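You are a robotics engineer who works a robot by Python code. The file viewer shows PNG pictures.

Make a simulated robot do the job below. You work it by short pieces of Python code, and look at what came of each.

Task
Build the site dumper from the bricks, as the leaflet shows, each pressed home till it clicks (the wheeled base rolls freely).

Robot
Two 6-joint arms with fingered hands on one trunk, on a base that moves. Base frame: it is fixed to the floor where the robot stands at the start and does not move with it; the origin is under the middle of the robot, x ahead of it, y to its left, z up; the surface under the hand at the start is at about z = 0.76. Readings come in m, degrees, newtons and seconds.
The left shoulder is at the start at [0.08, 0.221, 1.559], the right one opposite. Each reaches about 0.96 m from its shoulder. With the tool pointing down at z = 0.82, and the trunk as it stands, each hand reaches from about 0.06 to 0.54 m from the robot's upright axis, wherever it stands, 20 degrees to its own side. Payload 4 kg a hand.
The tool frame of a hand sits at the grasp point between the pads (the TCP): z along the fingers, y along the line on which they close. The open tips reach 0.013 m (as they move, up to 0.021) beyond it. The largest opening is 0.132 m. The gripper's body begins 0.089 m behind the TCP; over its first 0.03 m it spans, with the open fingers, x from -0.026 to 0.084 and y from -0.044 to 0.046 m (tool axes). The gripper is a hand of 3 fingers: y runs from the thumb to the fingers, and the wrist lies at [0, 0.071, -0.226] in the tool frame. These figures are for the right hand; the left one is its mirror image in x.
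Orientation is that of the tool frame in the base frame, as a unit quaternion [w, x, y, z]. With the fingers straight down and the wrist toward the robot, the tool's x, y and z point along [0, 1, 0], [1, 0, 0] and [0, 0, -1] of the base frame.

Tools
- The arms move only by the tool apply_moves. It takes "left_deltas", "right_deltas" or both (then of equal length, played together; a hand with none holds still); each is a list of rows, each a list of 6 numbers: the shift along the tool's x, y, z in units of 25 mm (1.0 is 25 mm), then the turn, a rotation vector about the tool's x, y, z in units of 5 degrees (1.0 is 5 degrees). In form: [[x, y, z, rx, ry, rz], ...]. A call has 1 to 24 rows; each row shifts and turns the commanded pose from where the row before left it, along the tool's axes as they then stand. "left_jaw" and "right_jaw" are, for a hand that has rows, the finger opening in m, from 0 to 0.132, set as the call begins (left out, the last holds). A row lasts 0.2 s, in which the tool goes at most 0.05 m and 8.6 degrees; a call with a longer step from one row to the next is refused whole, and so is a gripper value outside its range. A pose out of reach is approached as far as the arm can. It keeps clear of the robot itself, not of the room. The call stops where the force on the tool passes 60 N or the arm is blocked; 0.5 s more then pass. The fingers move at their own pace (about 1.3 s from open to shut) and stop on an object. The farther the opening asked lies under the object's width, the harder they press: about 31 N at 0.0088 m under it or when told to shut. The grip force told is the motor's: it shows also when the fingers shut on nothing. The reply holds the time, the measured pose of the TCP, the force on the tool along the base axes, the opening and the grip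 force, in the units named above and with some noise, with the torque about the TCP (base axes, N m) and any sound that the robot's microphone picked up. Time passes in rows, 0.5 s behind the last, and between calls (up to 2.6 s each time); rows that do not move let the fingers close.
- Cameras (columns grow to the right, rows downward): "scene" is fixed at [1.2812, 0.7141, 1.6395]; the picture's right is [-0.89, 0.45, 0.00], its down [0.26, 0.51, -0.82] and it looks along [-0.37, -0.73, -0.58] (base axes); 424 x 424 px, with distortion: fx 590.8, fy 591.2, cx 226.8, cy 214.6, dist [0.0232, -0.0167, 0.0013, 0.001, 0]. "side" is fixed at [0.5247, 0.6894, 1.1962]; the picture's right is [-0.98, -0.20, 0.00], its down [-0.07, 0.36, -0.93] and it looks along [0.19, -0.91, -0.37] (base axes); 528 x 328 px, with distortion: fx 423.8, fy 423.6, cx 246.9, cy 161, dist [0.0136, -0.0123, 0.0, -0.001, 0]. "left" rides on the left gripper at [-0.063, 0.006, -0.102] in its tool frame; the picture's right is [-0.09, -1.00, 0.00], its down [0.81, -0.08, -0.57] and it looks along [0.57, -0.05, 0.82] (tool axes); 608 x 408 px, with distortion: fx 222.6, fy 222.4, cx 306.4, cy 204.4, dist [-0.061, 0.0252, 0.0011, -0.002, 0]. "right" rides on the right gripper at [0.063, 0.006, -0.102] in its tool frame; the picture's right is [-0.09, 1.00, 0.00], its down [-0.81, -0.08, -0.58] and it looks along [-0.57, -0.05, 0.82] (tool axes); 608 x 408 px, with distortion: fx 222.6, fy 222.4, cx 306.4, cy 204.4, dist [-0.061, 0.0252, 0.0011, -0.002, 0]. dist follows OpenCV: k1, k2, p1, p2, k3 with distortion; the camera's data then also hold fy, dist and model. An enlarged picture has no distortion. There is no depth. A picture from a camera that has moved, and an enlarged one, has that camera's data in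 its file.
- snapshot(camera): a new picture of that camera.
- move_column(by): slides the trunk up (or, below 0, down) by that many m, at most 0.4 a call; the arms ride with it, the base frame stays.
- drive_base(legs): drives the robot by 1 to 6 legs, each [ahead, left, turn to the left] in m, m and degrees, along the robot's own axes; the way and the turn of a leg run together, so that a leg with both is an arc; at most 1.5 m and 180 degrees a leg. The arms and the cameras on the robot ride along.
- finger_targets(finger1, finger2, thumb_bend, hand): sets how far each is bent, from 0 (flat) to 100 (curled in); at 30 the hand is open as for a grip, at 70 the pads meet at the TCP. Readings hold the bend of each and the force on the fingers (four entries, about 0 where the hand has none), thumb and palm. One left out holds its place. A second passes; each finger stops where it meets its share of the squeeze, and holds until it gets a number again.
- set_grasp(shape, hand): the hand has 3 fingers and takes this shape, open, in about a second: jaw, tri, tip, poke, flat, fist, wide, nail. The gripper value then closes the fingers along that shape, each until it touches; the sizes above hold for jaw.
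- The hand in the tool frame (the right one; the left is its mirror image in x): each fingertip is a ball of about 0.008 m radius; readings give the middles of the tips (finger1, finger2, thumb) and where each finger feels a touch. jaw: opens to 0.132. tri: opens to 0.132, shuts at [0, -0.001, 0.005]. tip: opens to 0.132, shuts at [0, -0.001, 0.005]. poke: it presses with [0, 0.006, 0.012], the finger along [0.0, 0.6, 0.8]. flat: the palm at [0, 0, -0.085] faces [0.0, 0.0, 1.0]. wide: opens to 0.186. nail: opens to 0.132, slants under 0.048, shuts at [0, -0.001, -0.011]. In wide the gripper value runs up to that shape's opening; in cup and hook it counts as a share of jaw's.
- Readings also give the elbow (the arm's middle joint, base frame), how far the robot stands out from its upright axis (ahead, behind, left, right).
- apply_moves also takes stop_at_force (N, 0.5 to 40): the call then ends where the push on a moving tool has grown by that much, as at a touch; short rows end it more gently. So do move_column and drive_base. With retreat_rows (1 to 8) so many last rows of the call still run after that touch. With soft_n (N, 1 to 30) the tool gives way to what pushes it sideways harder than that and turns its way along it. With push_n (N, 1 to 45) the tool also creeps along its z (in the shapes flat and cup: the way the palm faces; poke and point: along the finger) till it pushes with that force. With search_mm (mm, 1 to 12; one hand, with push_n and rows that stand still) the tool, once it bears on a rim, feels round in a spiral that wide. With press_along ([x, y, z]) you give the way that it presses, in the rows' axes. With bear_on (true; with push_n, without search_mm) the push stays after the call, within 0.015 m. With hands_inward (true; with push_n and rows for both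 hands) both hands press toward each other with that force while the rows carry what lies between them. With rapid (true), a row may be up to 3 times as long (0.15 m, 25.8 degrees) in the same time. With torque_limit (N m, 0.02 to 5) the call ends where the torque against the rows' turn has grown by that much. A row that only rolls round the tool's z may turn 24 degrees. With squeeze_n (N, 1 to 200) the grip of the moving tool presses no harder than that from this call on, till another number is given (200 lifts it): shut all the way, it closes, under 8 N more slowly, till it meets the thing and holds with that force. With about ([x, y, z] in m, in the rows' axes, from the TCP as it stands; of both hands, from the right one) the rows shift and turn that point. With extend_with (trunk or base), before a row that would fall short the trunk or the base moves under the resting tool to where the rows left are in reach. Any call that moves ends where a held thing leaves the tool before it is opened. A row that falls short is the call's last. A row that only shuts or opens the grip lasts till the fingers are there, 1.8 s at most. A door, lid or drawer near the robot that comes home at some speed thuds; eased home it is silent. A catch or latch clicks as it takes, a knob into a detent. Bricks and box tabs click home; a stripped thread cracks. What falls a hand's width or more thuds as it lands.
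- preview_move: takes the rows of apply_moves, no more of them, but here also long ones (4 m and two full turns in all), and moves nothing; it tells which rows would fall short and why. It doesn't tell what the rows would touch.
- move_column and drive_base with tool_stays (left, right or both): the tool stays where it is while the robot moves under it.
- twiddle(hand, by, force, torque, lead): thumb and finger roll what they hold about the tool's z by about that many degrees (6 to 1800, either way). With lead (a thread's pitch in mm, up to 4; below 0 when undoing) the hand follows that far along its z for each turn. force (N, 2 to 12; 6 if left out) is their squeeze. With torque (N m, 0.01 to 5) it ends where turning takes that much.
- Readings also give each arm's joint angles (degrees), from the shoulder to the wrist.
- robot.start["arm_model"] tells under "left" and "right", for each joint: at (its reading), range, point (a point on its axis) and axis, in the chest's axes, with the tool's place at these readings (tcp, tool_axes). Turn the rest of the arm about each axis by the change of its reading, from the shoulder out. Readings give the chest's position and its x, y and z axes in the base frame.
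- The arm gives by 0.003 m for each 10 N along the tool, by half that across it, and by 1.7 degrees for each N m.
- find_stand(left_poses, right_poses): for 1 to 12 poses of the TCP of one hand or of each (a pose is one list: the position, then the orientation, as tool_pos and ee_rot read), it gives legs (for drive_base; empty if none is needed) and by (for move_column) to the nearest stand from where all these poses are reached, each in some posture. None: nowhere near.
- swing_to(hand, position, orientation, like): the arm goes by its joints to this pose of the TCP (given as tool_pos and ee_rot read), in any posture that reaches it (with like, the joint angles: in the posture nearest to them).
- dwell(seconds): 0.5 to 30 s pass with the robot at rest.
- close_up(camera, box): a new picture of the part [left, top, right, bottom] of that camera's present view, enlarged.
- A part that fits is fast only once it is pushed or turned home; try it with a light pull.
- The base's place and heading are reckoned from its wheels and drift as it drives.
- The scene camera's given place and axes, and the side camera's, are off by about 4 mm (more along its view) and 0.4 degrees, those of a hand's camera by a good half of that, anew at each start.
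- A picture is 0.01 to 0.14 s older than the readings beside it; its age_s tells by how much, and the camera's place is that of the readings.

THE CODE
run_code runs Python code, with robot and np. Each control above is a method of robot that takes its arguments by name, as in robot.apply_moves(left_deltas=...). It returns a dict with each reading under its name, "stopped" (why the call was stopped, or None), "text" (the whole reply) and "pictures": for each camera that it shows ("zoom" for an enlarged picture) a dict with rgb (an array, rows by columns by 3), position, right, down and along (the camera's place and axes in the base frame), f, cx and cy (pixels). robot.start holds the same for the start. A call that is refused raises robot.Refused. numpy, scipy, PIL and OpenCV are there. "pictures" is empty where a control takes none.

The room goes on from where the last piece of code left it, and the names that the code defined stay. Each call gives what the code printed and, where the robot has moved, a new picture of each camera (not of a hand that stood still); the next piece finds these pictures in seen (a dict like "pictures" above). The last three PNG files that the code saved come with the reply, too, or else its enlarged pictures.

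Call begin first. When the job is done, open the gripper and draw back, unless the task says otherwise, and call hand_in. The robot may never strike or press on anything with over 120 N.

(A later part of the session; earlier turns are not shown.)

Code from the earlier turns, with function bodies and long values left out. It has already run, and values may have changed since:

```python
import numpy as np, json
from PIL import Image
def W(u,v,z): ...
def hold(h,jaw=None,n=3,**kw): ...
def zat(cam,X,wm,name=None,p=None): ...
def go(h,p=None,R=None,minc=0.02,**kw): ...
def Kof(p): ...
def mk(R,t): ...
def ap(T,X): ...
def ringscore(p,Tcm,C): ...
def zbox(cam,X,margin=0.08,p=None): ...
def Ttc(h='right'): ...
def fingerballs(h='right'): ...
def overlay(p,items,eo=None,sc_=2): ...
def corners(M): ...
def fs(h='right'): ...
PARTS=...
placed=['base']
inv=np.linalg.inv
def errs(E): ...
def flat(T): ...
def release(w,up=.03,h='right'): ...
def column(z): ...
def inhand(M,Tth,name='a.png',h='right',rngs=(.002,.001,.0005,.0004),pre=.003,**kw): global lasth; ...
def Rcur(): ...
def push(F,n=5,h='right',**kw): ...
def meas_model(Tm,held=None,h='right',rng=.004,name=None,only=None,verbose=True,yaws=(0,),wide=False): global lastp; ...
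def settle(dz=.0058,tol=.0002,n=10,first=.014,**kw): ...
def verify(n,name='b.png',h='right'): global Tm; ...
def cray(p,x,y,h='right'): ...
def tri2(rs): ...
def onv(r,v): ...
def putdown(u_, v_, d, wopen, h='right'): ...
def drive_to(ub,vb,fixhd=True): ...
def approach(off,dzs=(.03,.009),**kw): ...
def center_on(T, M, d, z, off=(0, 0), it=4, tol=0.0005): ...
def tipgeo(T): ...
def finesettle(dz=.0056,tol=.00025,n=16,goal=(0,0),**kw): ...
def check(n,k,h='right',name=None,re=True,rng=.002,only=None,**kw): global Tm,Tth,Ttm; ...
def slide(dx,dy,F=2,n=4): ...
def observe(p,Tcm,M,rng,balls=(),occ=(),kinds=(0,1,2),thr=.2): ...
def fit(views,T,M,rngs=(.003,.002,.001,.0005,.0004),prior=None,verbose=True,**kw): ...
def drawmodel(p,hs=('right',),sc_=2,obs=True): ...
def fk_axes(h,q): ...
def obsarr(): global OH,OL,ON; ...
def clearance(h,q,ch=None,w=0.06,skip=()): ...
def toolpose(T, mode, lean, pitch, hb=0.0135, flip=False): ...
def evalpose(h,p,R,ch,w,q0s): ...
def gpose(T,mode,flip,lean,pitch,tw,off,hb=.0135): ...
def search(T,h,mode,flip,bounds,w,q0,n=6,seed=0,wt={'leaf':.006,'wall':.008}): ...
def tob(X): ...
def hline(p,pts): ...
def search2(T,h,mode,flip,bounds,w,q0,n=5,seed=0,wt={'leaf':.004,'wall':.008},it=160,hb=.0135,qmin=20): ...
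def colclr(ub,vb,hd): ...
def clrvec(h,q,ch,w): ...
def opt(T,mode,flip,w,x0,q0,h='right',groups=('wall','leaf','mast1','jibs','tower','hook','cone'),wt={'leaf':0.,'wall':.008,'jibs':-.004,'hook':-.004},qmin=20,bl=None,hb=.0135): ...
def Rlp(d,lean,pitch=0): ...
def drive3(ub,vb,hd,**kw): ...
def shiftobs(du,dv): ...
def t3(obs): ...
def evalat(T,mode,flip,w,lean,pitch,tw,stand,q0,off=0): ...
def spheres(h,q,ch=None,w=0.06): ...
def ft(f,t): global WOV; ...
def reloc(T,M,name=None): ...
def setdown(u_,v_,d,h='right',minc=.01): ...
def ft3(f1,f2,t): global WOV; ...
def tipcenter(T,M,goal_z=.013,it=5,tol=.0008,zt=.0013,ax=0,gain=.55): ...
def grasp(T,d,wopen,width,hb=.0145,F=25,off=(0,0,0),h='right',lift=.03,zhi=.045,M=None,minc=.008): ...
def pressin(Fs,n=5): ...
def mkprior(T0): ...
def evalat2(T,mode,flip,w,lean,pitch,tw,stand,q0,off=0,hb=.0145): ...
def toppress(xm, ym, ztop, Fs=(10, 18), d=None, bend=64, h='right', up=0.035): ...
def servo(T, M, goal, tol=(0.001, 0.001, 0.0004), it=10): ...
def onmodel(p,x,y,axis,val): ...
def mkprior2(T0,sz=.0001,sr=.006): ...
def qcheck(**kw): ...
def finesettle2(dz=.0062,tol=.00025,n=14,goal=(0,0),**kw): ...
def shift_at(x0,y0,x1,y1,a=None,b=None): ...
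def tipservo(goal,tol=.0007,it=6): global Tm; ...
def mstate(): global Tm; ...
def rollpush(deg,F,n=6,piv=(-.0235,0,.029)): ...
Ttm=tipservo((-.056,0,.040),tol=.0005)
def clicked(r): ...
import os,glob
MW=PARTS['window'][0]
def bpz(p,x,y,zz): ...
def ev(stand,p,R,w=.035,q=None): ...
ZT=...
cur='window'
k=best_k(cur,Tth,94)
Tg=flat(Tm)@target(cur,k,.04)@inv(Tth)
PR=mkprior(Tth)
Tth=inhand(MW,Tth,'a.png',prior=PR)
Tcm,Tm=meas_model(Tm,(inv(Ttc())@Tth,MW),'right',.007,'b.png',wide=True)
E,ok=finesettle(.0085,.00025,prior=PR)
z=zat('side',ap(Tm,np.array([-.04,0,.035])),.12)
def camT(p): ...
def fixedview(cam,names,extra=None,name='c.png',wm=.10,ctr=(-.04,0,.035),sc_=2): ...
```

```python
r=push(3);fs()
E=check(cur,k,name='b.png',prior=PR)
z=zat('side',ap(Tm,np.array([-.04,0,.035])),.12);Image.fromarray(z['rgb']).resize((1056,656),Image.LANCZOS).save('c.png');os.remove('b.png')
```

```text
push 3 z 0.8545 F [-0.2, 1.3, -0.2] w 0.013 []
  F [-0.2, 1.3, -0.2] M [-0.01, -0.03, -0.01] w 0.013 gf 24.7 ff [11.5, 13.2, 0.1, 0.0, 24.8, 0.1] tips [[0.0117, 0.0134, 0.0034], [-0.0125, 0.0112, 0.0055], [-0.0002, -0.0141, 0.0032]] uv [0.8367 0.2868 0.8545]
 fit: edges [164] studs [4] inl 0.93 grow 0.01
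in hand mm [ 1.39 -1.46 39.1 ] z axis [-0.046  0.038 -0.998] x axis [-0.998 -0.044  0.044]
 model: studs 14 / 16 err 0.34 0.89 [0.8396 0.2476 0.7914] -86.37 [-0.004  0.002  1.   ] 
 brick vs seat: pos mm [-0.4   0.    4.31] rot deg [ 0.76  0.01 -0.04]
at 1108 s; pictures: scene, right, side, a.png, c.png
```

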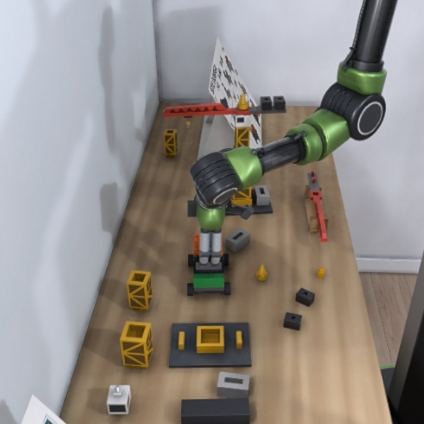

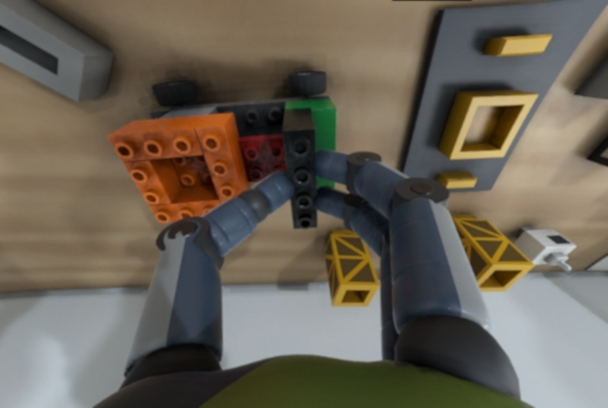

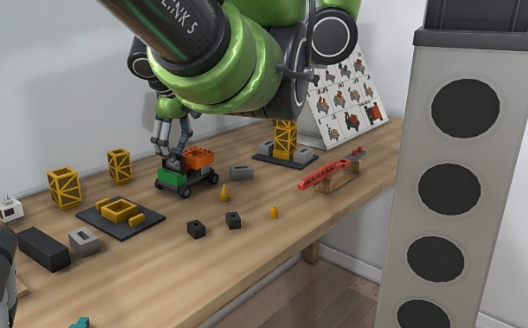

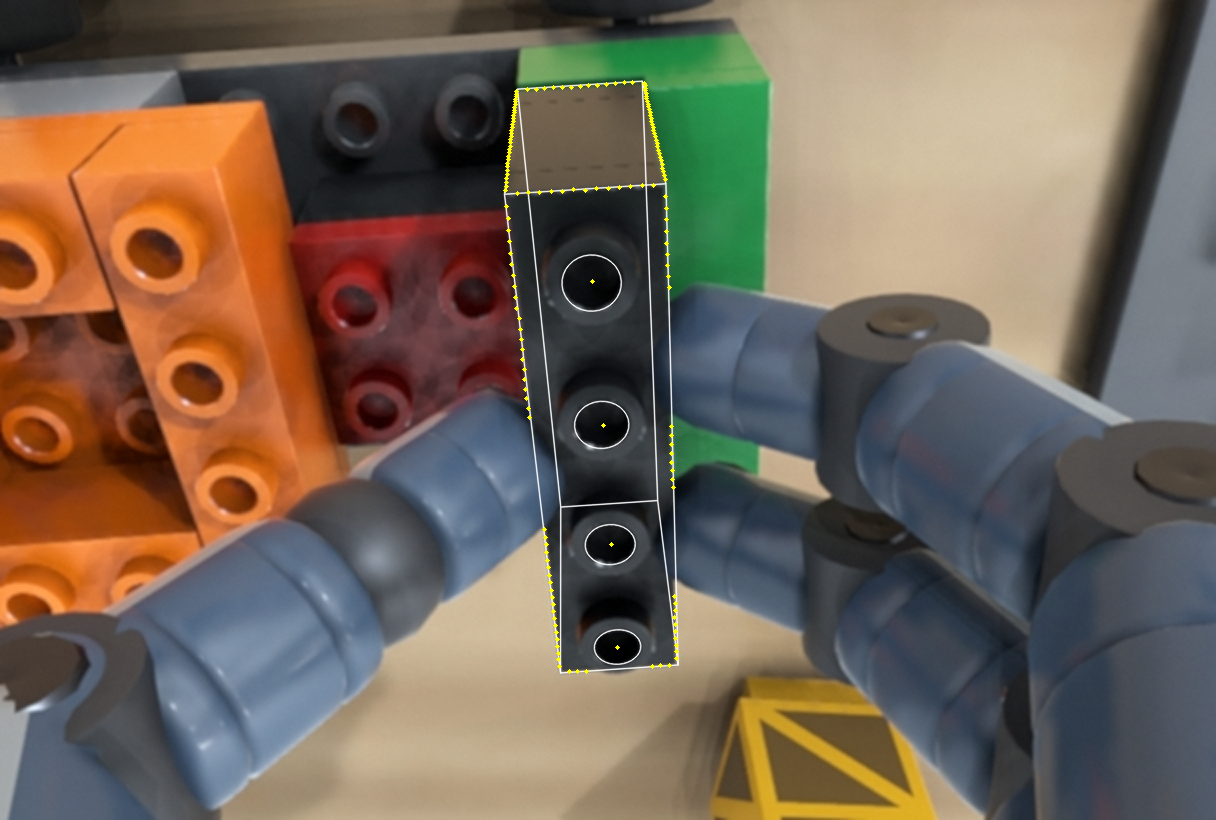

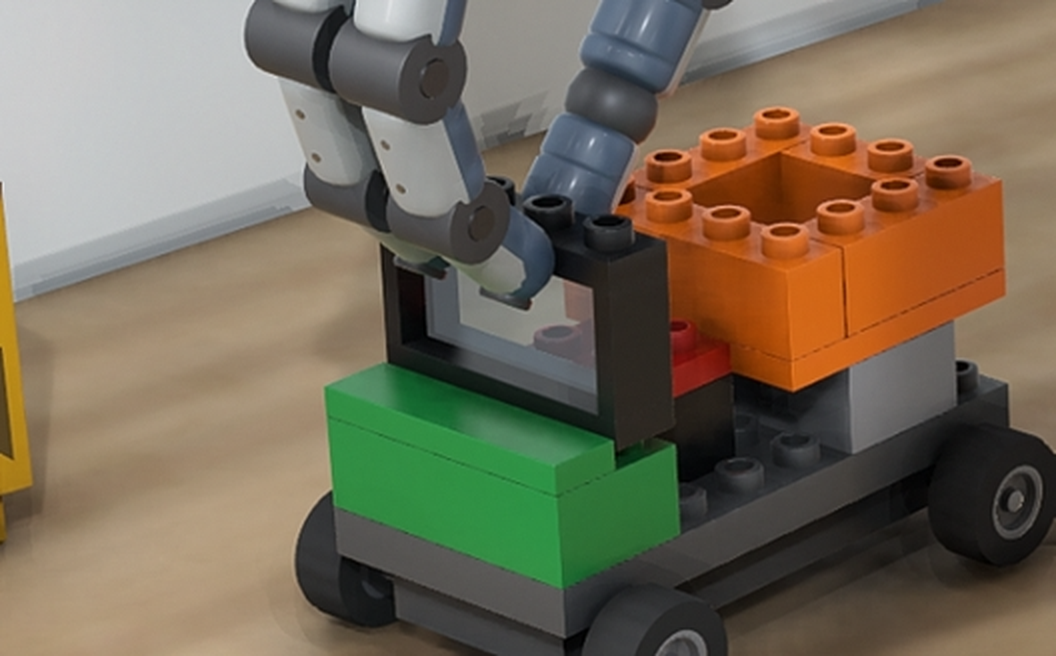

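```python
r=push(4);E=qcheck(prior=PR)
if E[2,3]<.0038:
    for F in (7,11,15,19,22):
        r=push(F);E=qcheck(prior=PR)
        if clicked(r) or Tth[2,3]<.0368 or abs(Tth[1,2])>.13: break
fs();tipgeo(Tth)
z=zat('side',ap(Tm,np.array([-.04,0,.035])),.12);Image.fromarray(z['rgb']).resize((1056,656),Image.LANCZOS).save('c.png')
```

```text
push 4 z 0.8545 F [1.7, -0.5, 4.2] w 0.0131 []
 E pos mm [-0.21  0.09  3.69] rot deg [1.15 0.04 0.08] in hand [ 1.39 -1.4  38.74]
push 7 z 0.8537 F [0.1, -0.5, 7.5] w 0.0133 []
 E pos mm [0.1  0.03 3.15] rot deg [1.62 0.08 0.07] in hand [ 1.39 -1.24 38.56]
push 11 z 0.8510 F [-0.5, -0.1, 8.9] w 0.0138 []
 E pos mm [0.58 0.14 1.73] rot deg [ 3.07 -0.29  0.09] in hand [ 1.4  -0.63 38.48]
push 15 z 0.8496 F [-1.2, 0.3, 13.9] w 0.0144 ['heard: click']
 E pos mm [0.35 0.14 0.27] rot deg [ 1.3  -0.15  0.15] in hand [ 1.39 -1.61 37.7 ]
  F [-1.2, 0.3, 13.9] M [-0.01, 0.06, -0.02] w 0.0144 gf 25.1 ff [12.8, 14.7, 0.1, 0.0, 26.9, 0.1] tips [[0.0123, 0.0119, 0.0045], [-0.0118, 0.0116, 0.0047], [0.0, -0.0134, 0.0033]] uv [0.837  0.2887 0.8496]
 tips in part frame [[-13.1, 12.0, 33.0], [11.0, 12.6, 34.0], [0.2, -12.8, 34.0]]
at 1114 s; pictures: scene, right, side, c.png
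```

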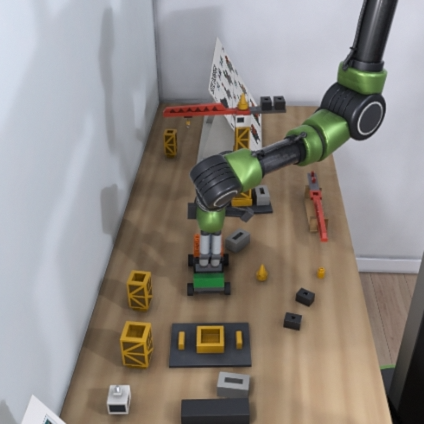

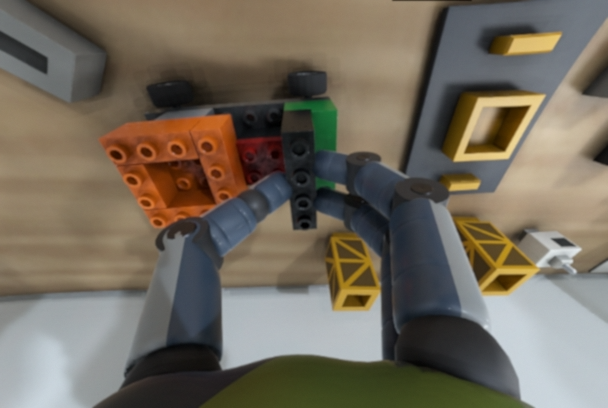

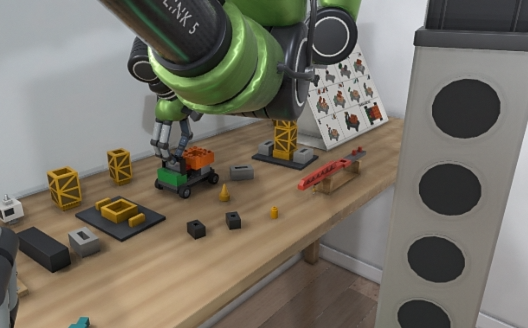

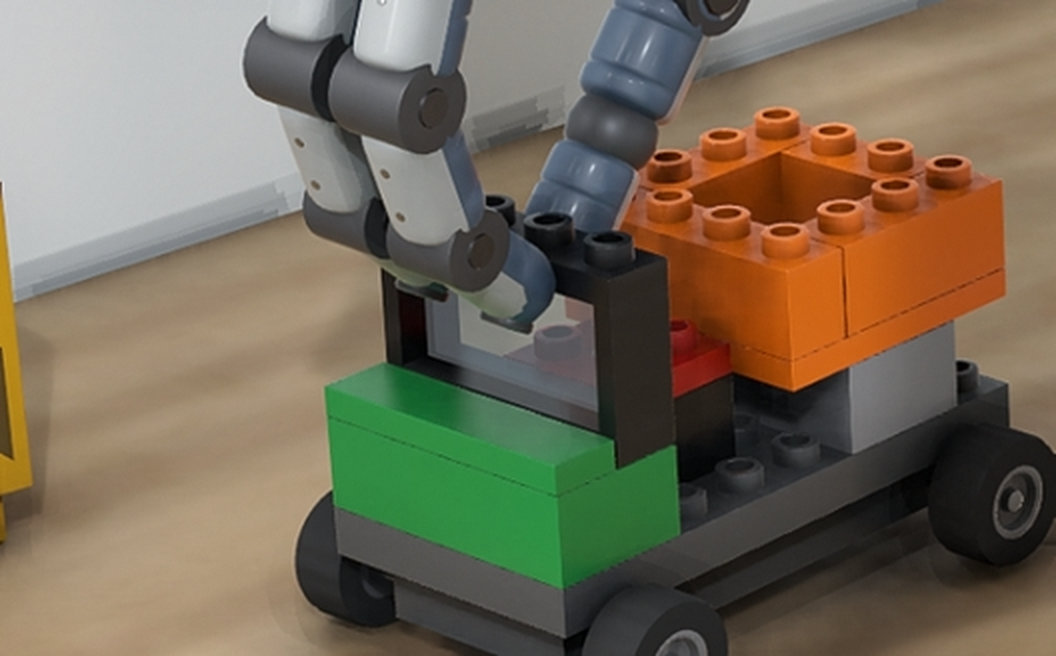

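```python
r=push(18);E=qcheck(prior=PR);fs()
release(.027,.035);placed.append('window');hold('right',None,2)
verify('window')
p_,Tcm_=fixedview('side',['o4','o3a','o3b','o2'],(PARTS['window'][1],MW),'c.png',.10,sc_=3)
```

```text
push 18 z 0.8479 F [-0.1, 1.2, 16.3] w 0.0141 []
 E pos mm [0.25 0.13 0.23] rot deg [ 0.37 -0.09  0.17] in hand [ 1.39 -2.31 36.91]
  F [-0.1, 1.2, 16.3] M [-0.01, 0.07, -0.01] w 0.0141 gf 24.5 ff [12.8, 15.0, 0.0, 0.0, 27.6, 0.0] tips [[0.0123, 0.0119, 0.0032], [-0.0118, 0.0116, 0.0047], [0.0, -0.0154, 0.0029]] uv [0.8387 0.2878 0.8479]
released [0.0, 0.1, -0.2] []
[]
 wide search: shift mm [ 0.  -0.5  0. ] yaw 0 score 4.46 vs 2.00
 model: studs 16 / 18 err 0.27 0.87 [0.8402 0.2468 0.7911] -86.08 [-0.003  0.003  1.   ] 
 VERIFY window (height over seat, sideways) mm per stud: [(0.3, 0.1), (0.6, 0.0), (0.5, 0.1), (0.3, 0.0)]
at 1123 s; pictures: scene, right, side, b.png, a.png, c.png
```

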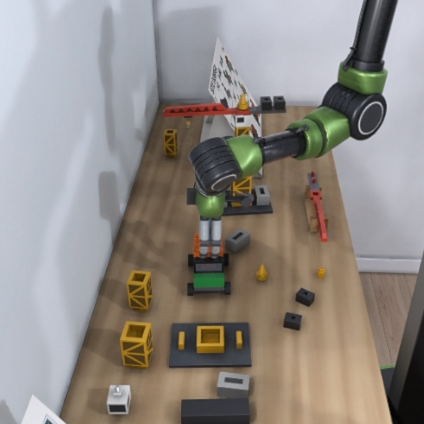

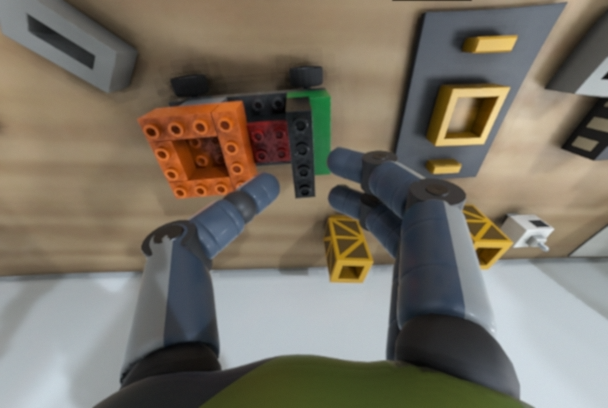

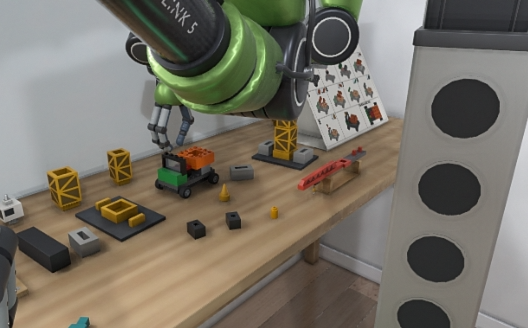

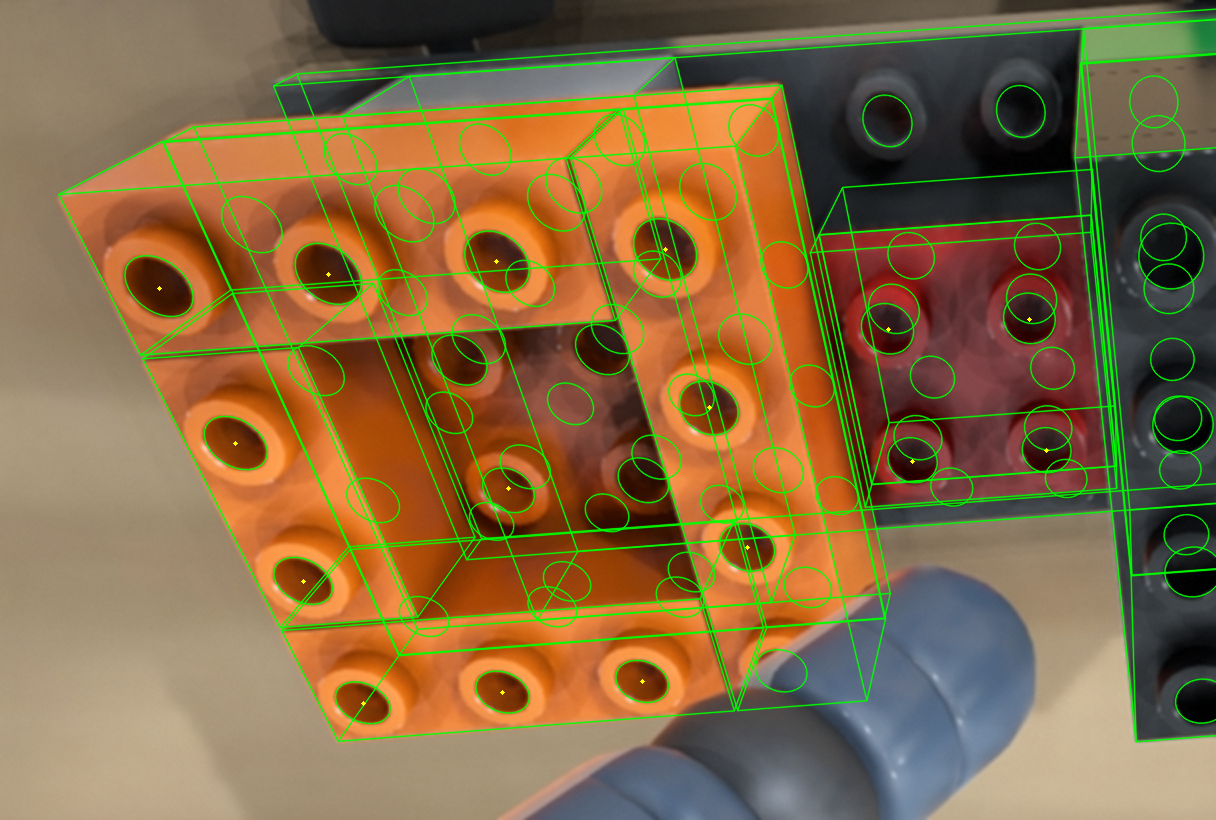

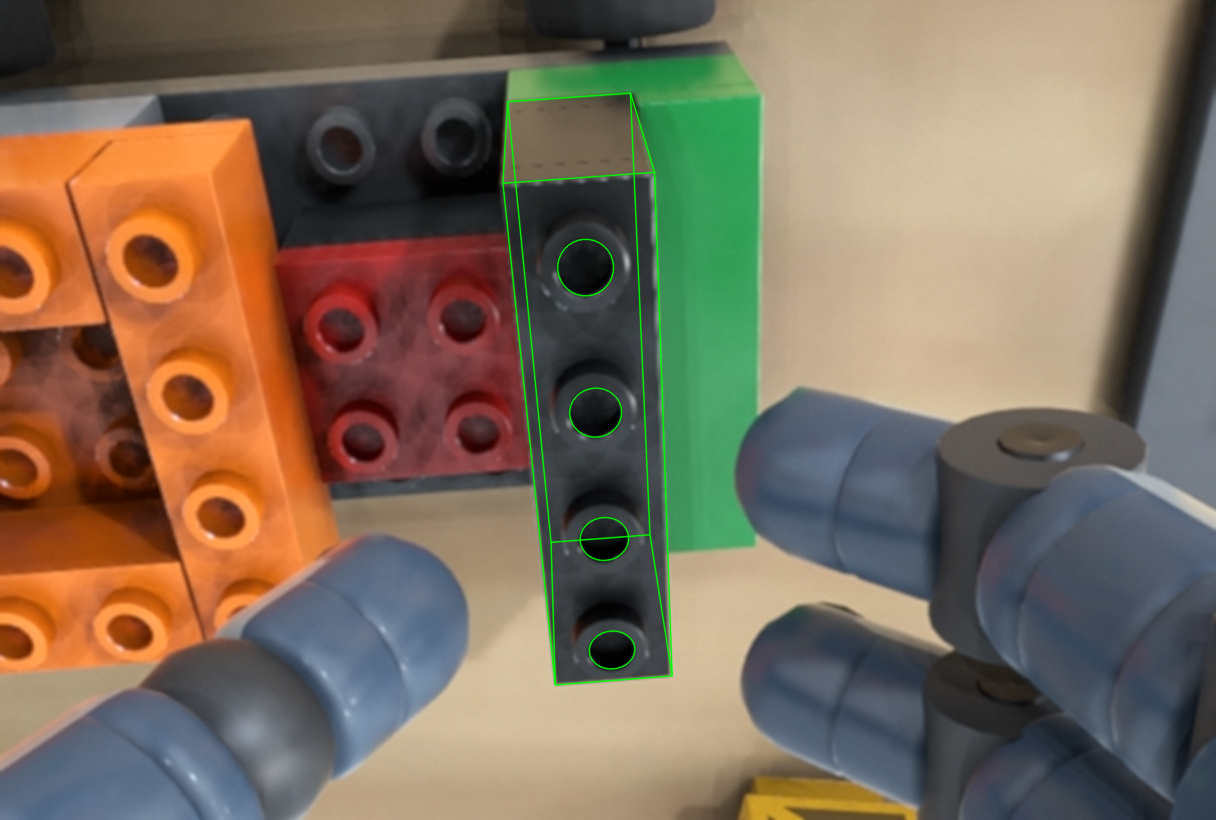

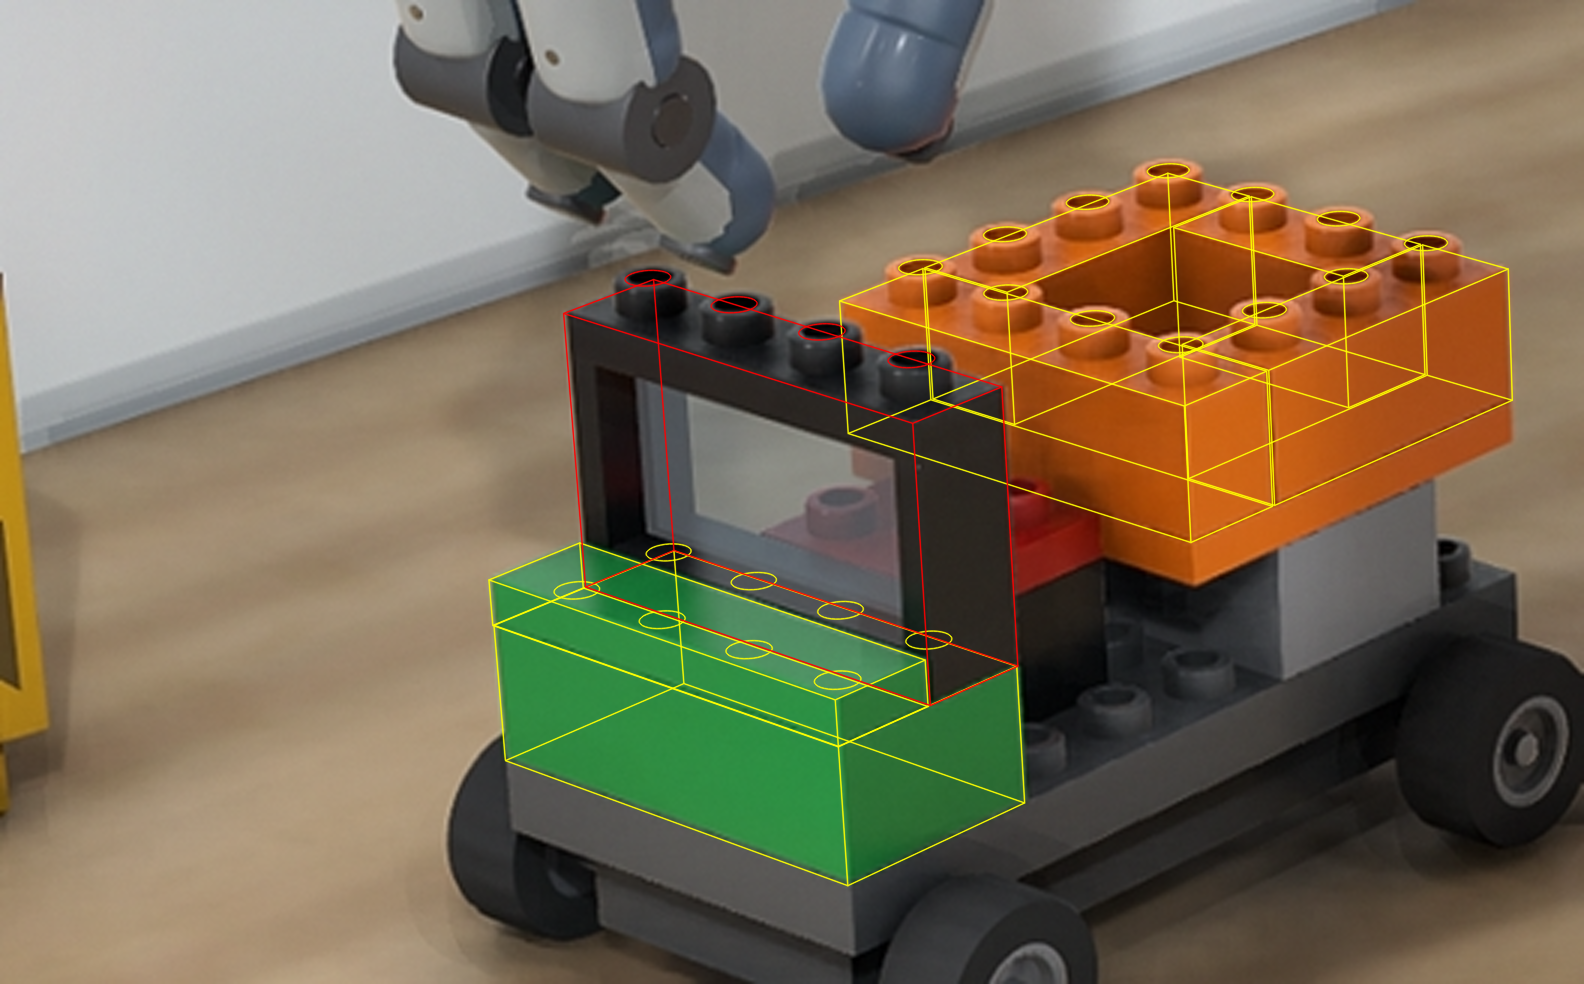

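```python
column(1.525)
toppress(-.040,0,.0619,Fs=(10,18,25),d=94)
WOV=None
verify('window')
p_,Tcm_=fixedview('side',['o4','o3a','o3b','o2'],None,'c.png',.10,sc_=3);Image.fromarray(p_['rgb']).resize((1584,984),Image.LANCZOS).save('c.png');os.remove('b.png')
```

```text
column None 1.5238
bend [64.0, 64.0, 31.0] tips [[12.2, 18.2, 5.3], [-12.4, 17.7, 5.0], [0.3, -72.8, 4.9]] ff [0.0, 0.0, 0.0, 0.1, 0.1, 0.0] []
bend [64.0, 64.0, 30.0] tips [[12.2, 18.2, 5.3], [-12.4, 17.7, 5.0], [0.8, -74.8, 4.0]] ff [0.1, 0.0, 0.1, 0.0, 0.1, 0.0] []
bend [64.0, 64.0, 30.0] tips [[12.2, 18.2, 5.3], [-12.4, 17.7, 5.0], [0.8, -74.8, 4.0]] ff [0.0, 0.1, 0.1, 0.1, 0.1, 0.1] []
right t 1127.8 p [ 0.8636 -0.1786  0.8869] z [ 0.001  0.006 -1.   ] yaw_y 64.59 F [0.9, -0.3, 0.7] w 0.0789 gf 0.2 stop None
 model: studs 17 / 20 err 0.25 0.8 [0.8404 0.2478 0.7913] -86.13 [-0.003  0.003  1.   ] 
STOPPED stopped in row 5 (right hand): the force on the tool changed by as much as was asked; the commanded pose now lies on the row's line, as far along as the tool got
 tips in part frame [[-39.7, -12.9, 71.5], [-39.2, 10.4, 69.9], [53.6, -1.4, 72.4]]
push 10 z 0.8683 F [0.5, 0.3, 9.8] w 0.0772 []
STOPPED stopped in row 2 (right hand): the held thing left the tool; the commanded pose is now the measured one
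push 18 z 0.8667 F [-0.4, 0.8, 7.4] w 0.0793 ['stopped in row 2 (right hand): the held thing left the tool; the commanded pose is now the measured one']
push 25 z 0.8637 F [-1.3, 1.0, 18.4] w 0.0793 []
  F [-1.3, 1.0, 18.4] M [0.13, -0.2, 0.02] w 0.0793 gf 9.1 ff [0.2, 18.5, 0.0, 0.1, 0.1, 0.0] tips [[0.0126, 0.0183, 0.0051], [-0.012, 0.0141, 0.0012], [0.0008, -0.0748, 0.004]] uv [0.8388 0.2687 0.8637]
STOPPED stopped in row 3 (right hand): the held thing left the tool; the commanded pose is now the measured one
 wide search: shift mm [21. -0.  0.] yaw 0 score 4.25 vs 2.27
 model: studs 16 / 17 err 0.4 0.8 [0.8417 0.2259 0.791 ] -86.22 [-0.002  0.002  1.   ] 
 VERIFY window (height over seat, sideways) mm per stud: [(0.1, 0.1), (1.1, 0.0), (0.4, 0.0), (0.3, 0.0)]
at 1140 s; pictures: scene, right, left, side, a.png, c.png
```

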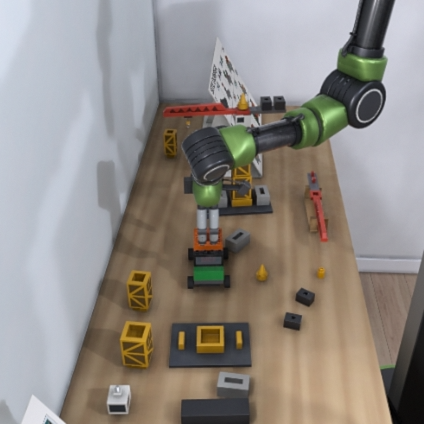

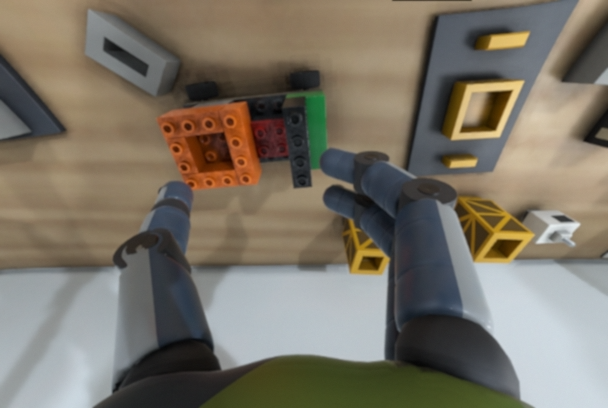

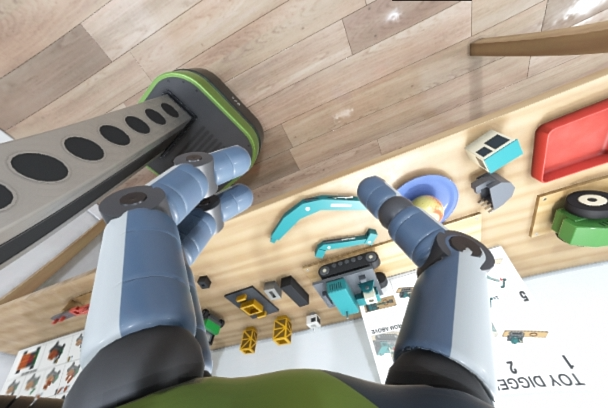

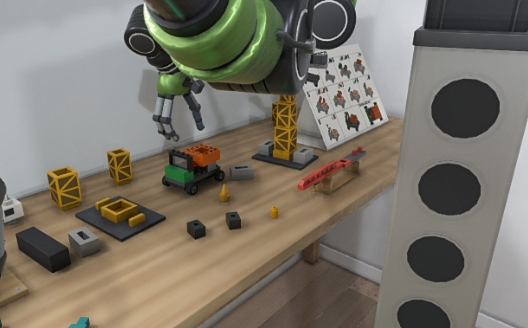

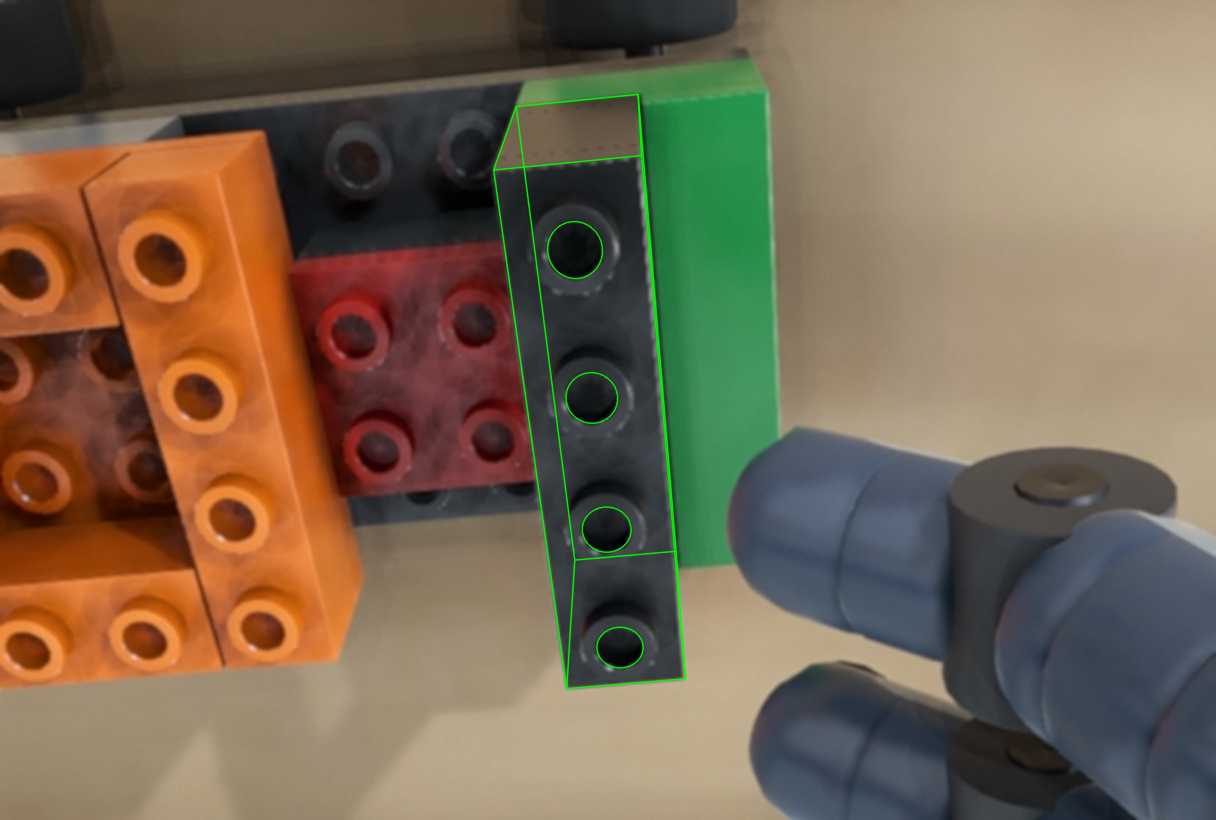

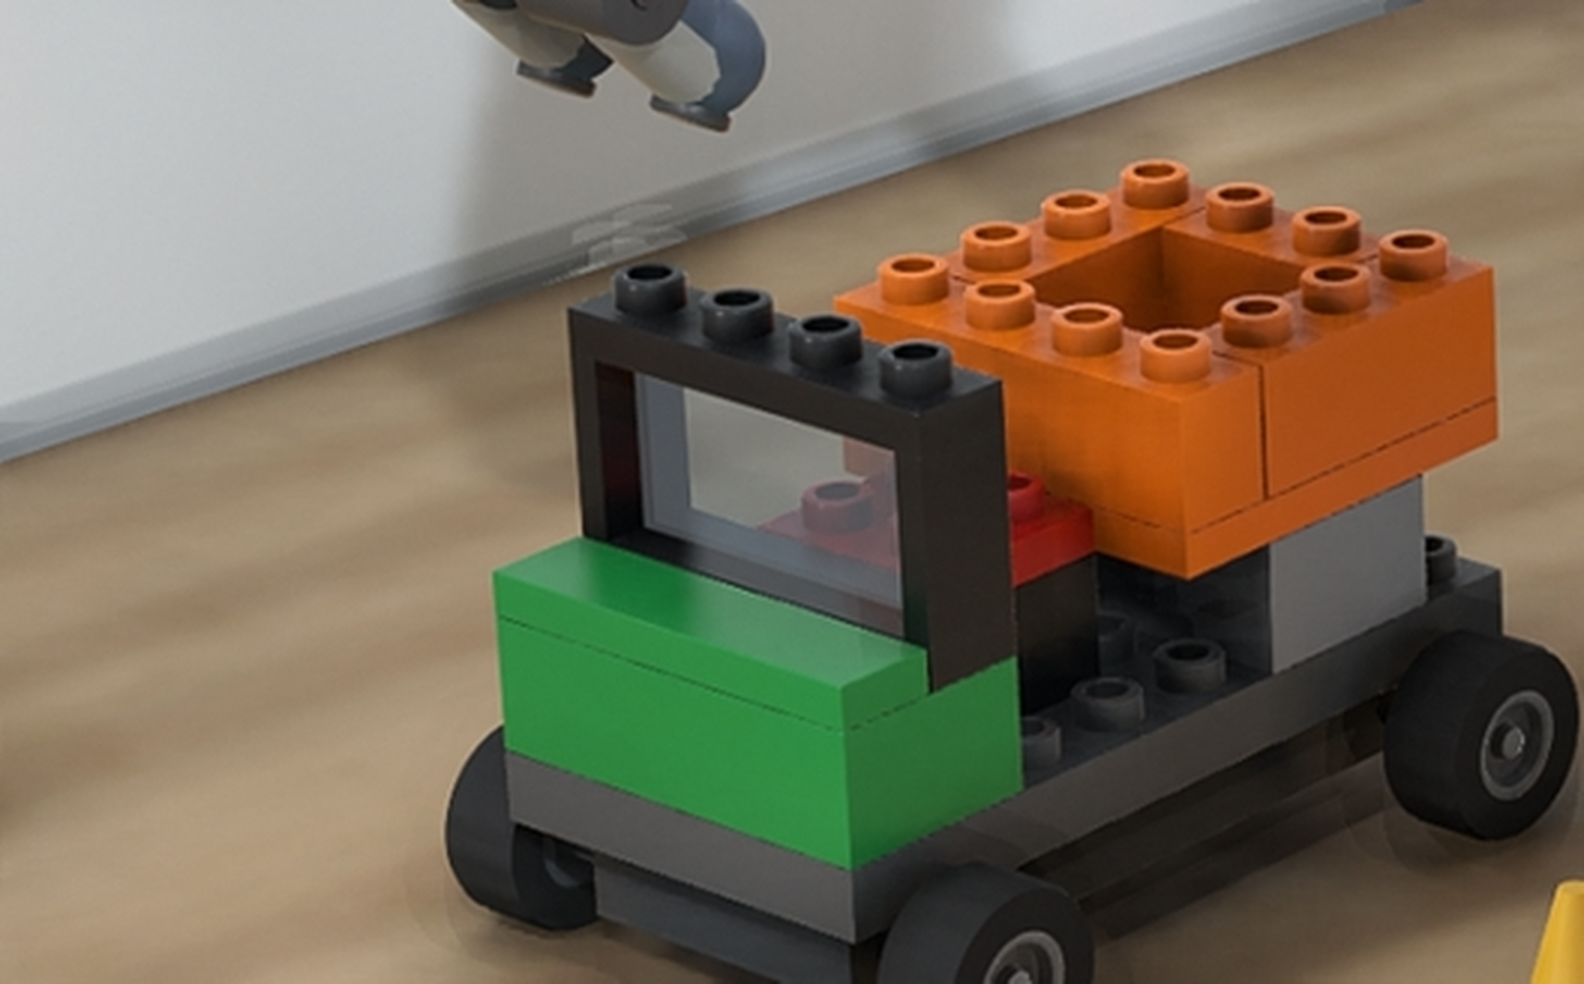

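```python
for i in range(2):
    Tcm,Tm=meas_model(Tm,None,'right',.004,None,only=[k_ for k_ in placed if k_!='window'],verbose=False)
    p=zbox('right',ap(Tm@PARTS['window'][1],corners(MW)),.15)
    T_,eos=fit([(p,np.eye(4),fingerballs('right'))],Tcm@PARTS['window'][1],MW,rngs=(.001,.0005,.0004));print(errs(inv(Tcm@PARTS['window'][1])@T_))
MY=PARTS['yellow'][0]
z=zat('side',W(.59,.24,.77),.05);Image.fromarray(z['rgb']).resize((1056,656),Image.LANCZOS).save('b.png')
z2_=zat('scene',W(.59,.24,.77),.10);Image.fromarray(z2_['rgb']).resize((848,848),Image.LANCZOS).save('a.png')
py=W(.59,.24,ZT+.02);pp=ap(flat(Tm),np.array([-.04,-.008,.0576+.02]))
for st_ in ([.285,.295,1.45,0],[.22,.295,1.47,0],[.20,.295,1.5,0],[.15,.295,1.47,0],[.15,.295,1.47,15],[.2,.4,1.5,0]):
    ev(st_,py,Rlp(94,0));ev(st_,py+[0,0,.05],Rlp(94,0));ev(st_,pp,Rlp(94,0));print()
```

```text
fit: edges [177] studs [4] inl 0.86 grow 0.13
pos mm [ 0.13  0.01 -0.71] rot deg [0.02 0.41 0.06]
 fit: edges [177] studs [4] inl 0.86 grow 0.13
pos mm [ 0.15  0.   -0.73] rot deg [0.03 0.42 0.05]
[0.285, 0.295, 1.45, 0] [0.589 0.24  0.78 ] e 0.0000 [-47, -8, 0, 93, -30, -111, -52] [(0.012, 'jib2', 'pip'), (0.161, 'cw1', 'pip'), (0.194, 'cranefoot', 'pip')]
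[0.285, 0.295, 1.45, 0] [0.589 0.24  0.83 ] e 0.0111 [-46, -10, 0, 103, -32, -115, -57] [(0.027, 'jib2', 'pip'), (0.169, 'cw1', 'dip'), (0.198, 'cranefoot', 'pip')]
[0.285, 0.295, 1.45, 0] [0.831 0.265 0.869] e 0.0000 [-29, 24, 0, 67, -37, -107, -71] [(0.105, 'cw1', 'tip'), (0.112, 'mast2', 'dip'), (0.176, 'mast3', 'pip')]

[0.22, 0.295, 1.47, 0] [0.589 0.24  0.78 ] e 0.0000 [-39, 0, 0, 81, -33, -104, -57] [(0.012, 'jib2', 'pip'), (0.161, 'cw1', 'pip'), (0.194, 'cranefoot', 'pip')]
[0.22, 0.295, 1.47, 0] [0.589 0.24  0.83 ] e 0.0000 [-39, -1, 0, 91, -34, -112, -62] [(0.032, 'jib2', 'dip'), (0.174, 'cw1', 'dip'), (0.204, 'cranefoot', 'pip')]
[0.22, 0.295, 1.47, 0] [0.831 0.265 0.869] e 0.0000 [-26, 38, 0, 40, -37, -95, -66] [(0.105, 'cw1', 'tip'), (0.112, 'mast2', 'dip'), (0.176, 'mast3', 'pip')]

[0.2, 0.295, 1.5, 0] [0.589 0.24  0.78 ] e 0.0000 [-37, 4, 0, 71, -33, -98, -55] [(0.012, 'jib2', 'pip'), (0.161, 'cw1', 'pip'), (0.194, 'cranefoot', 'pip')]
[0.2, 0.295, 1.5, 0] [0.589 0.24  0.83 ] e 0.0000 [-37, 2, 0, 83, -34, -106, -60] [(0.032, 'jib2', 'dip'), (0.174, 'cw1', 'dip'), (0.204, 'cranefoot', 'pip')]
[0.2, 0.295, 1.5, 0] [0.831 0.265 0.869] e 0.0071 [-25, 50, 0, 12, -37, -80, -56] [(0.105, 'cw1', 'tip'), (0.117, 'mast2', 'dip'), (0.182, 'mast3', 'pip')]

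[0.15, 0.295, 1.47, 0] [0.589 0.24  0.78 ] e 0.0000 [-33, 9, 0, 70, -34, -100, -60] [(0.012, 'jib2', 'pip'), (0.161, 'cw1', 'pip'), (0.194, 'cranefoot', 'pip')]
[0.15, 0.295, 1.47, 0] [0.589 0.24  0.83 ] e 0.0000 [-33, 8, 0, 81, -36, -107, -66] [(0.032, 'jib2', 'dip'), (0.174, 'cw1', 'dip'), (0.204, 'cranefoot', 'pip')]
[0.15, 0.295, 1.47, 0] [0.831 0.265 0.869] e 0.0227 [-23, 54, 0, 12, -38, -79, -59] [(0.106, 'cw1', 'tip'), (0.129, 'mast2', 'dip'), (0.194, 'mast3', 'pip')]

[0.15, 0.295, 1.47, 15] [0.589 0.24  0.78 ] e 0.0000 [-19, 0, 0, 82, -34, -102, -61] [(0.012, 'jib2', 'pip'), (0.161, 'cw1', 'pip'), (0.194, 'cranefoot', 'pip')]
[0.15, 0.295, 1.47, 15] [0.589 0.24  0.83 ] e 0.0000 [-19, -2, 0, 92, -36, -109, -66] [(0.032, 'jib2', 'dip'), (0.174, 'cw1', 'dip'), (0.204, 'cranefoot', 'pip')]
[0.15, 0.295, 1.47, 15] [0.831 0.265 0.869] e 0.0000 [-8, 39, 0, 38, -37, -92, -67] [(0.105, 'cw1', 'tip'), (0.112, 'mast2', 'dip'), (0.176, 'mast3', 'pip')]

[0.2, 0.4, 1.5, 0] [0.589 0.24  0.78 ] e 0.0000 [-23, -4, 0, 80, -37, -91, -67] [(0.012, 'jib2', 'pip'), (0.161, 'cw1', 'pip'), (0.194, 'cranefoot', 'pip')]
[0.2, 0.4, 1.5, 0] [0.589 0.24  0.83 ] e 0.0000 [-23, -6, 0, 91, -38, -98, -72] [(0.032, 'jib2', 'dip'), (0.174, 'cw1', 'dip'), (0.204, 'cranefoot', 'pip')]
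[0.2, 0.4, 1.5, 0] [0.831 0.265 0.869] e 0.0000 [-16, 36, 0, 39, -39, -86, -72] [(0.105, 'cw1', 'tip'), (0.112, 'mast2', 'dip'), (0.176, 'mast3', 'pip')]
at 1140 s; pictures: b.png, a.png
```

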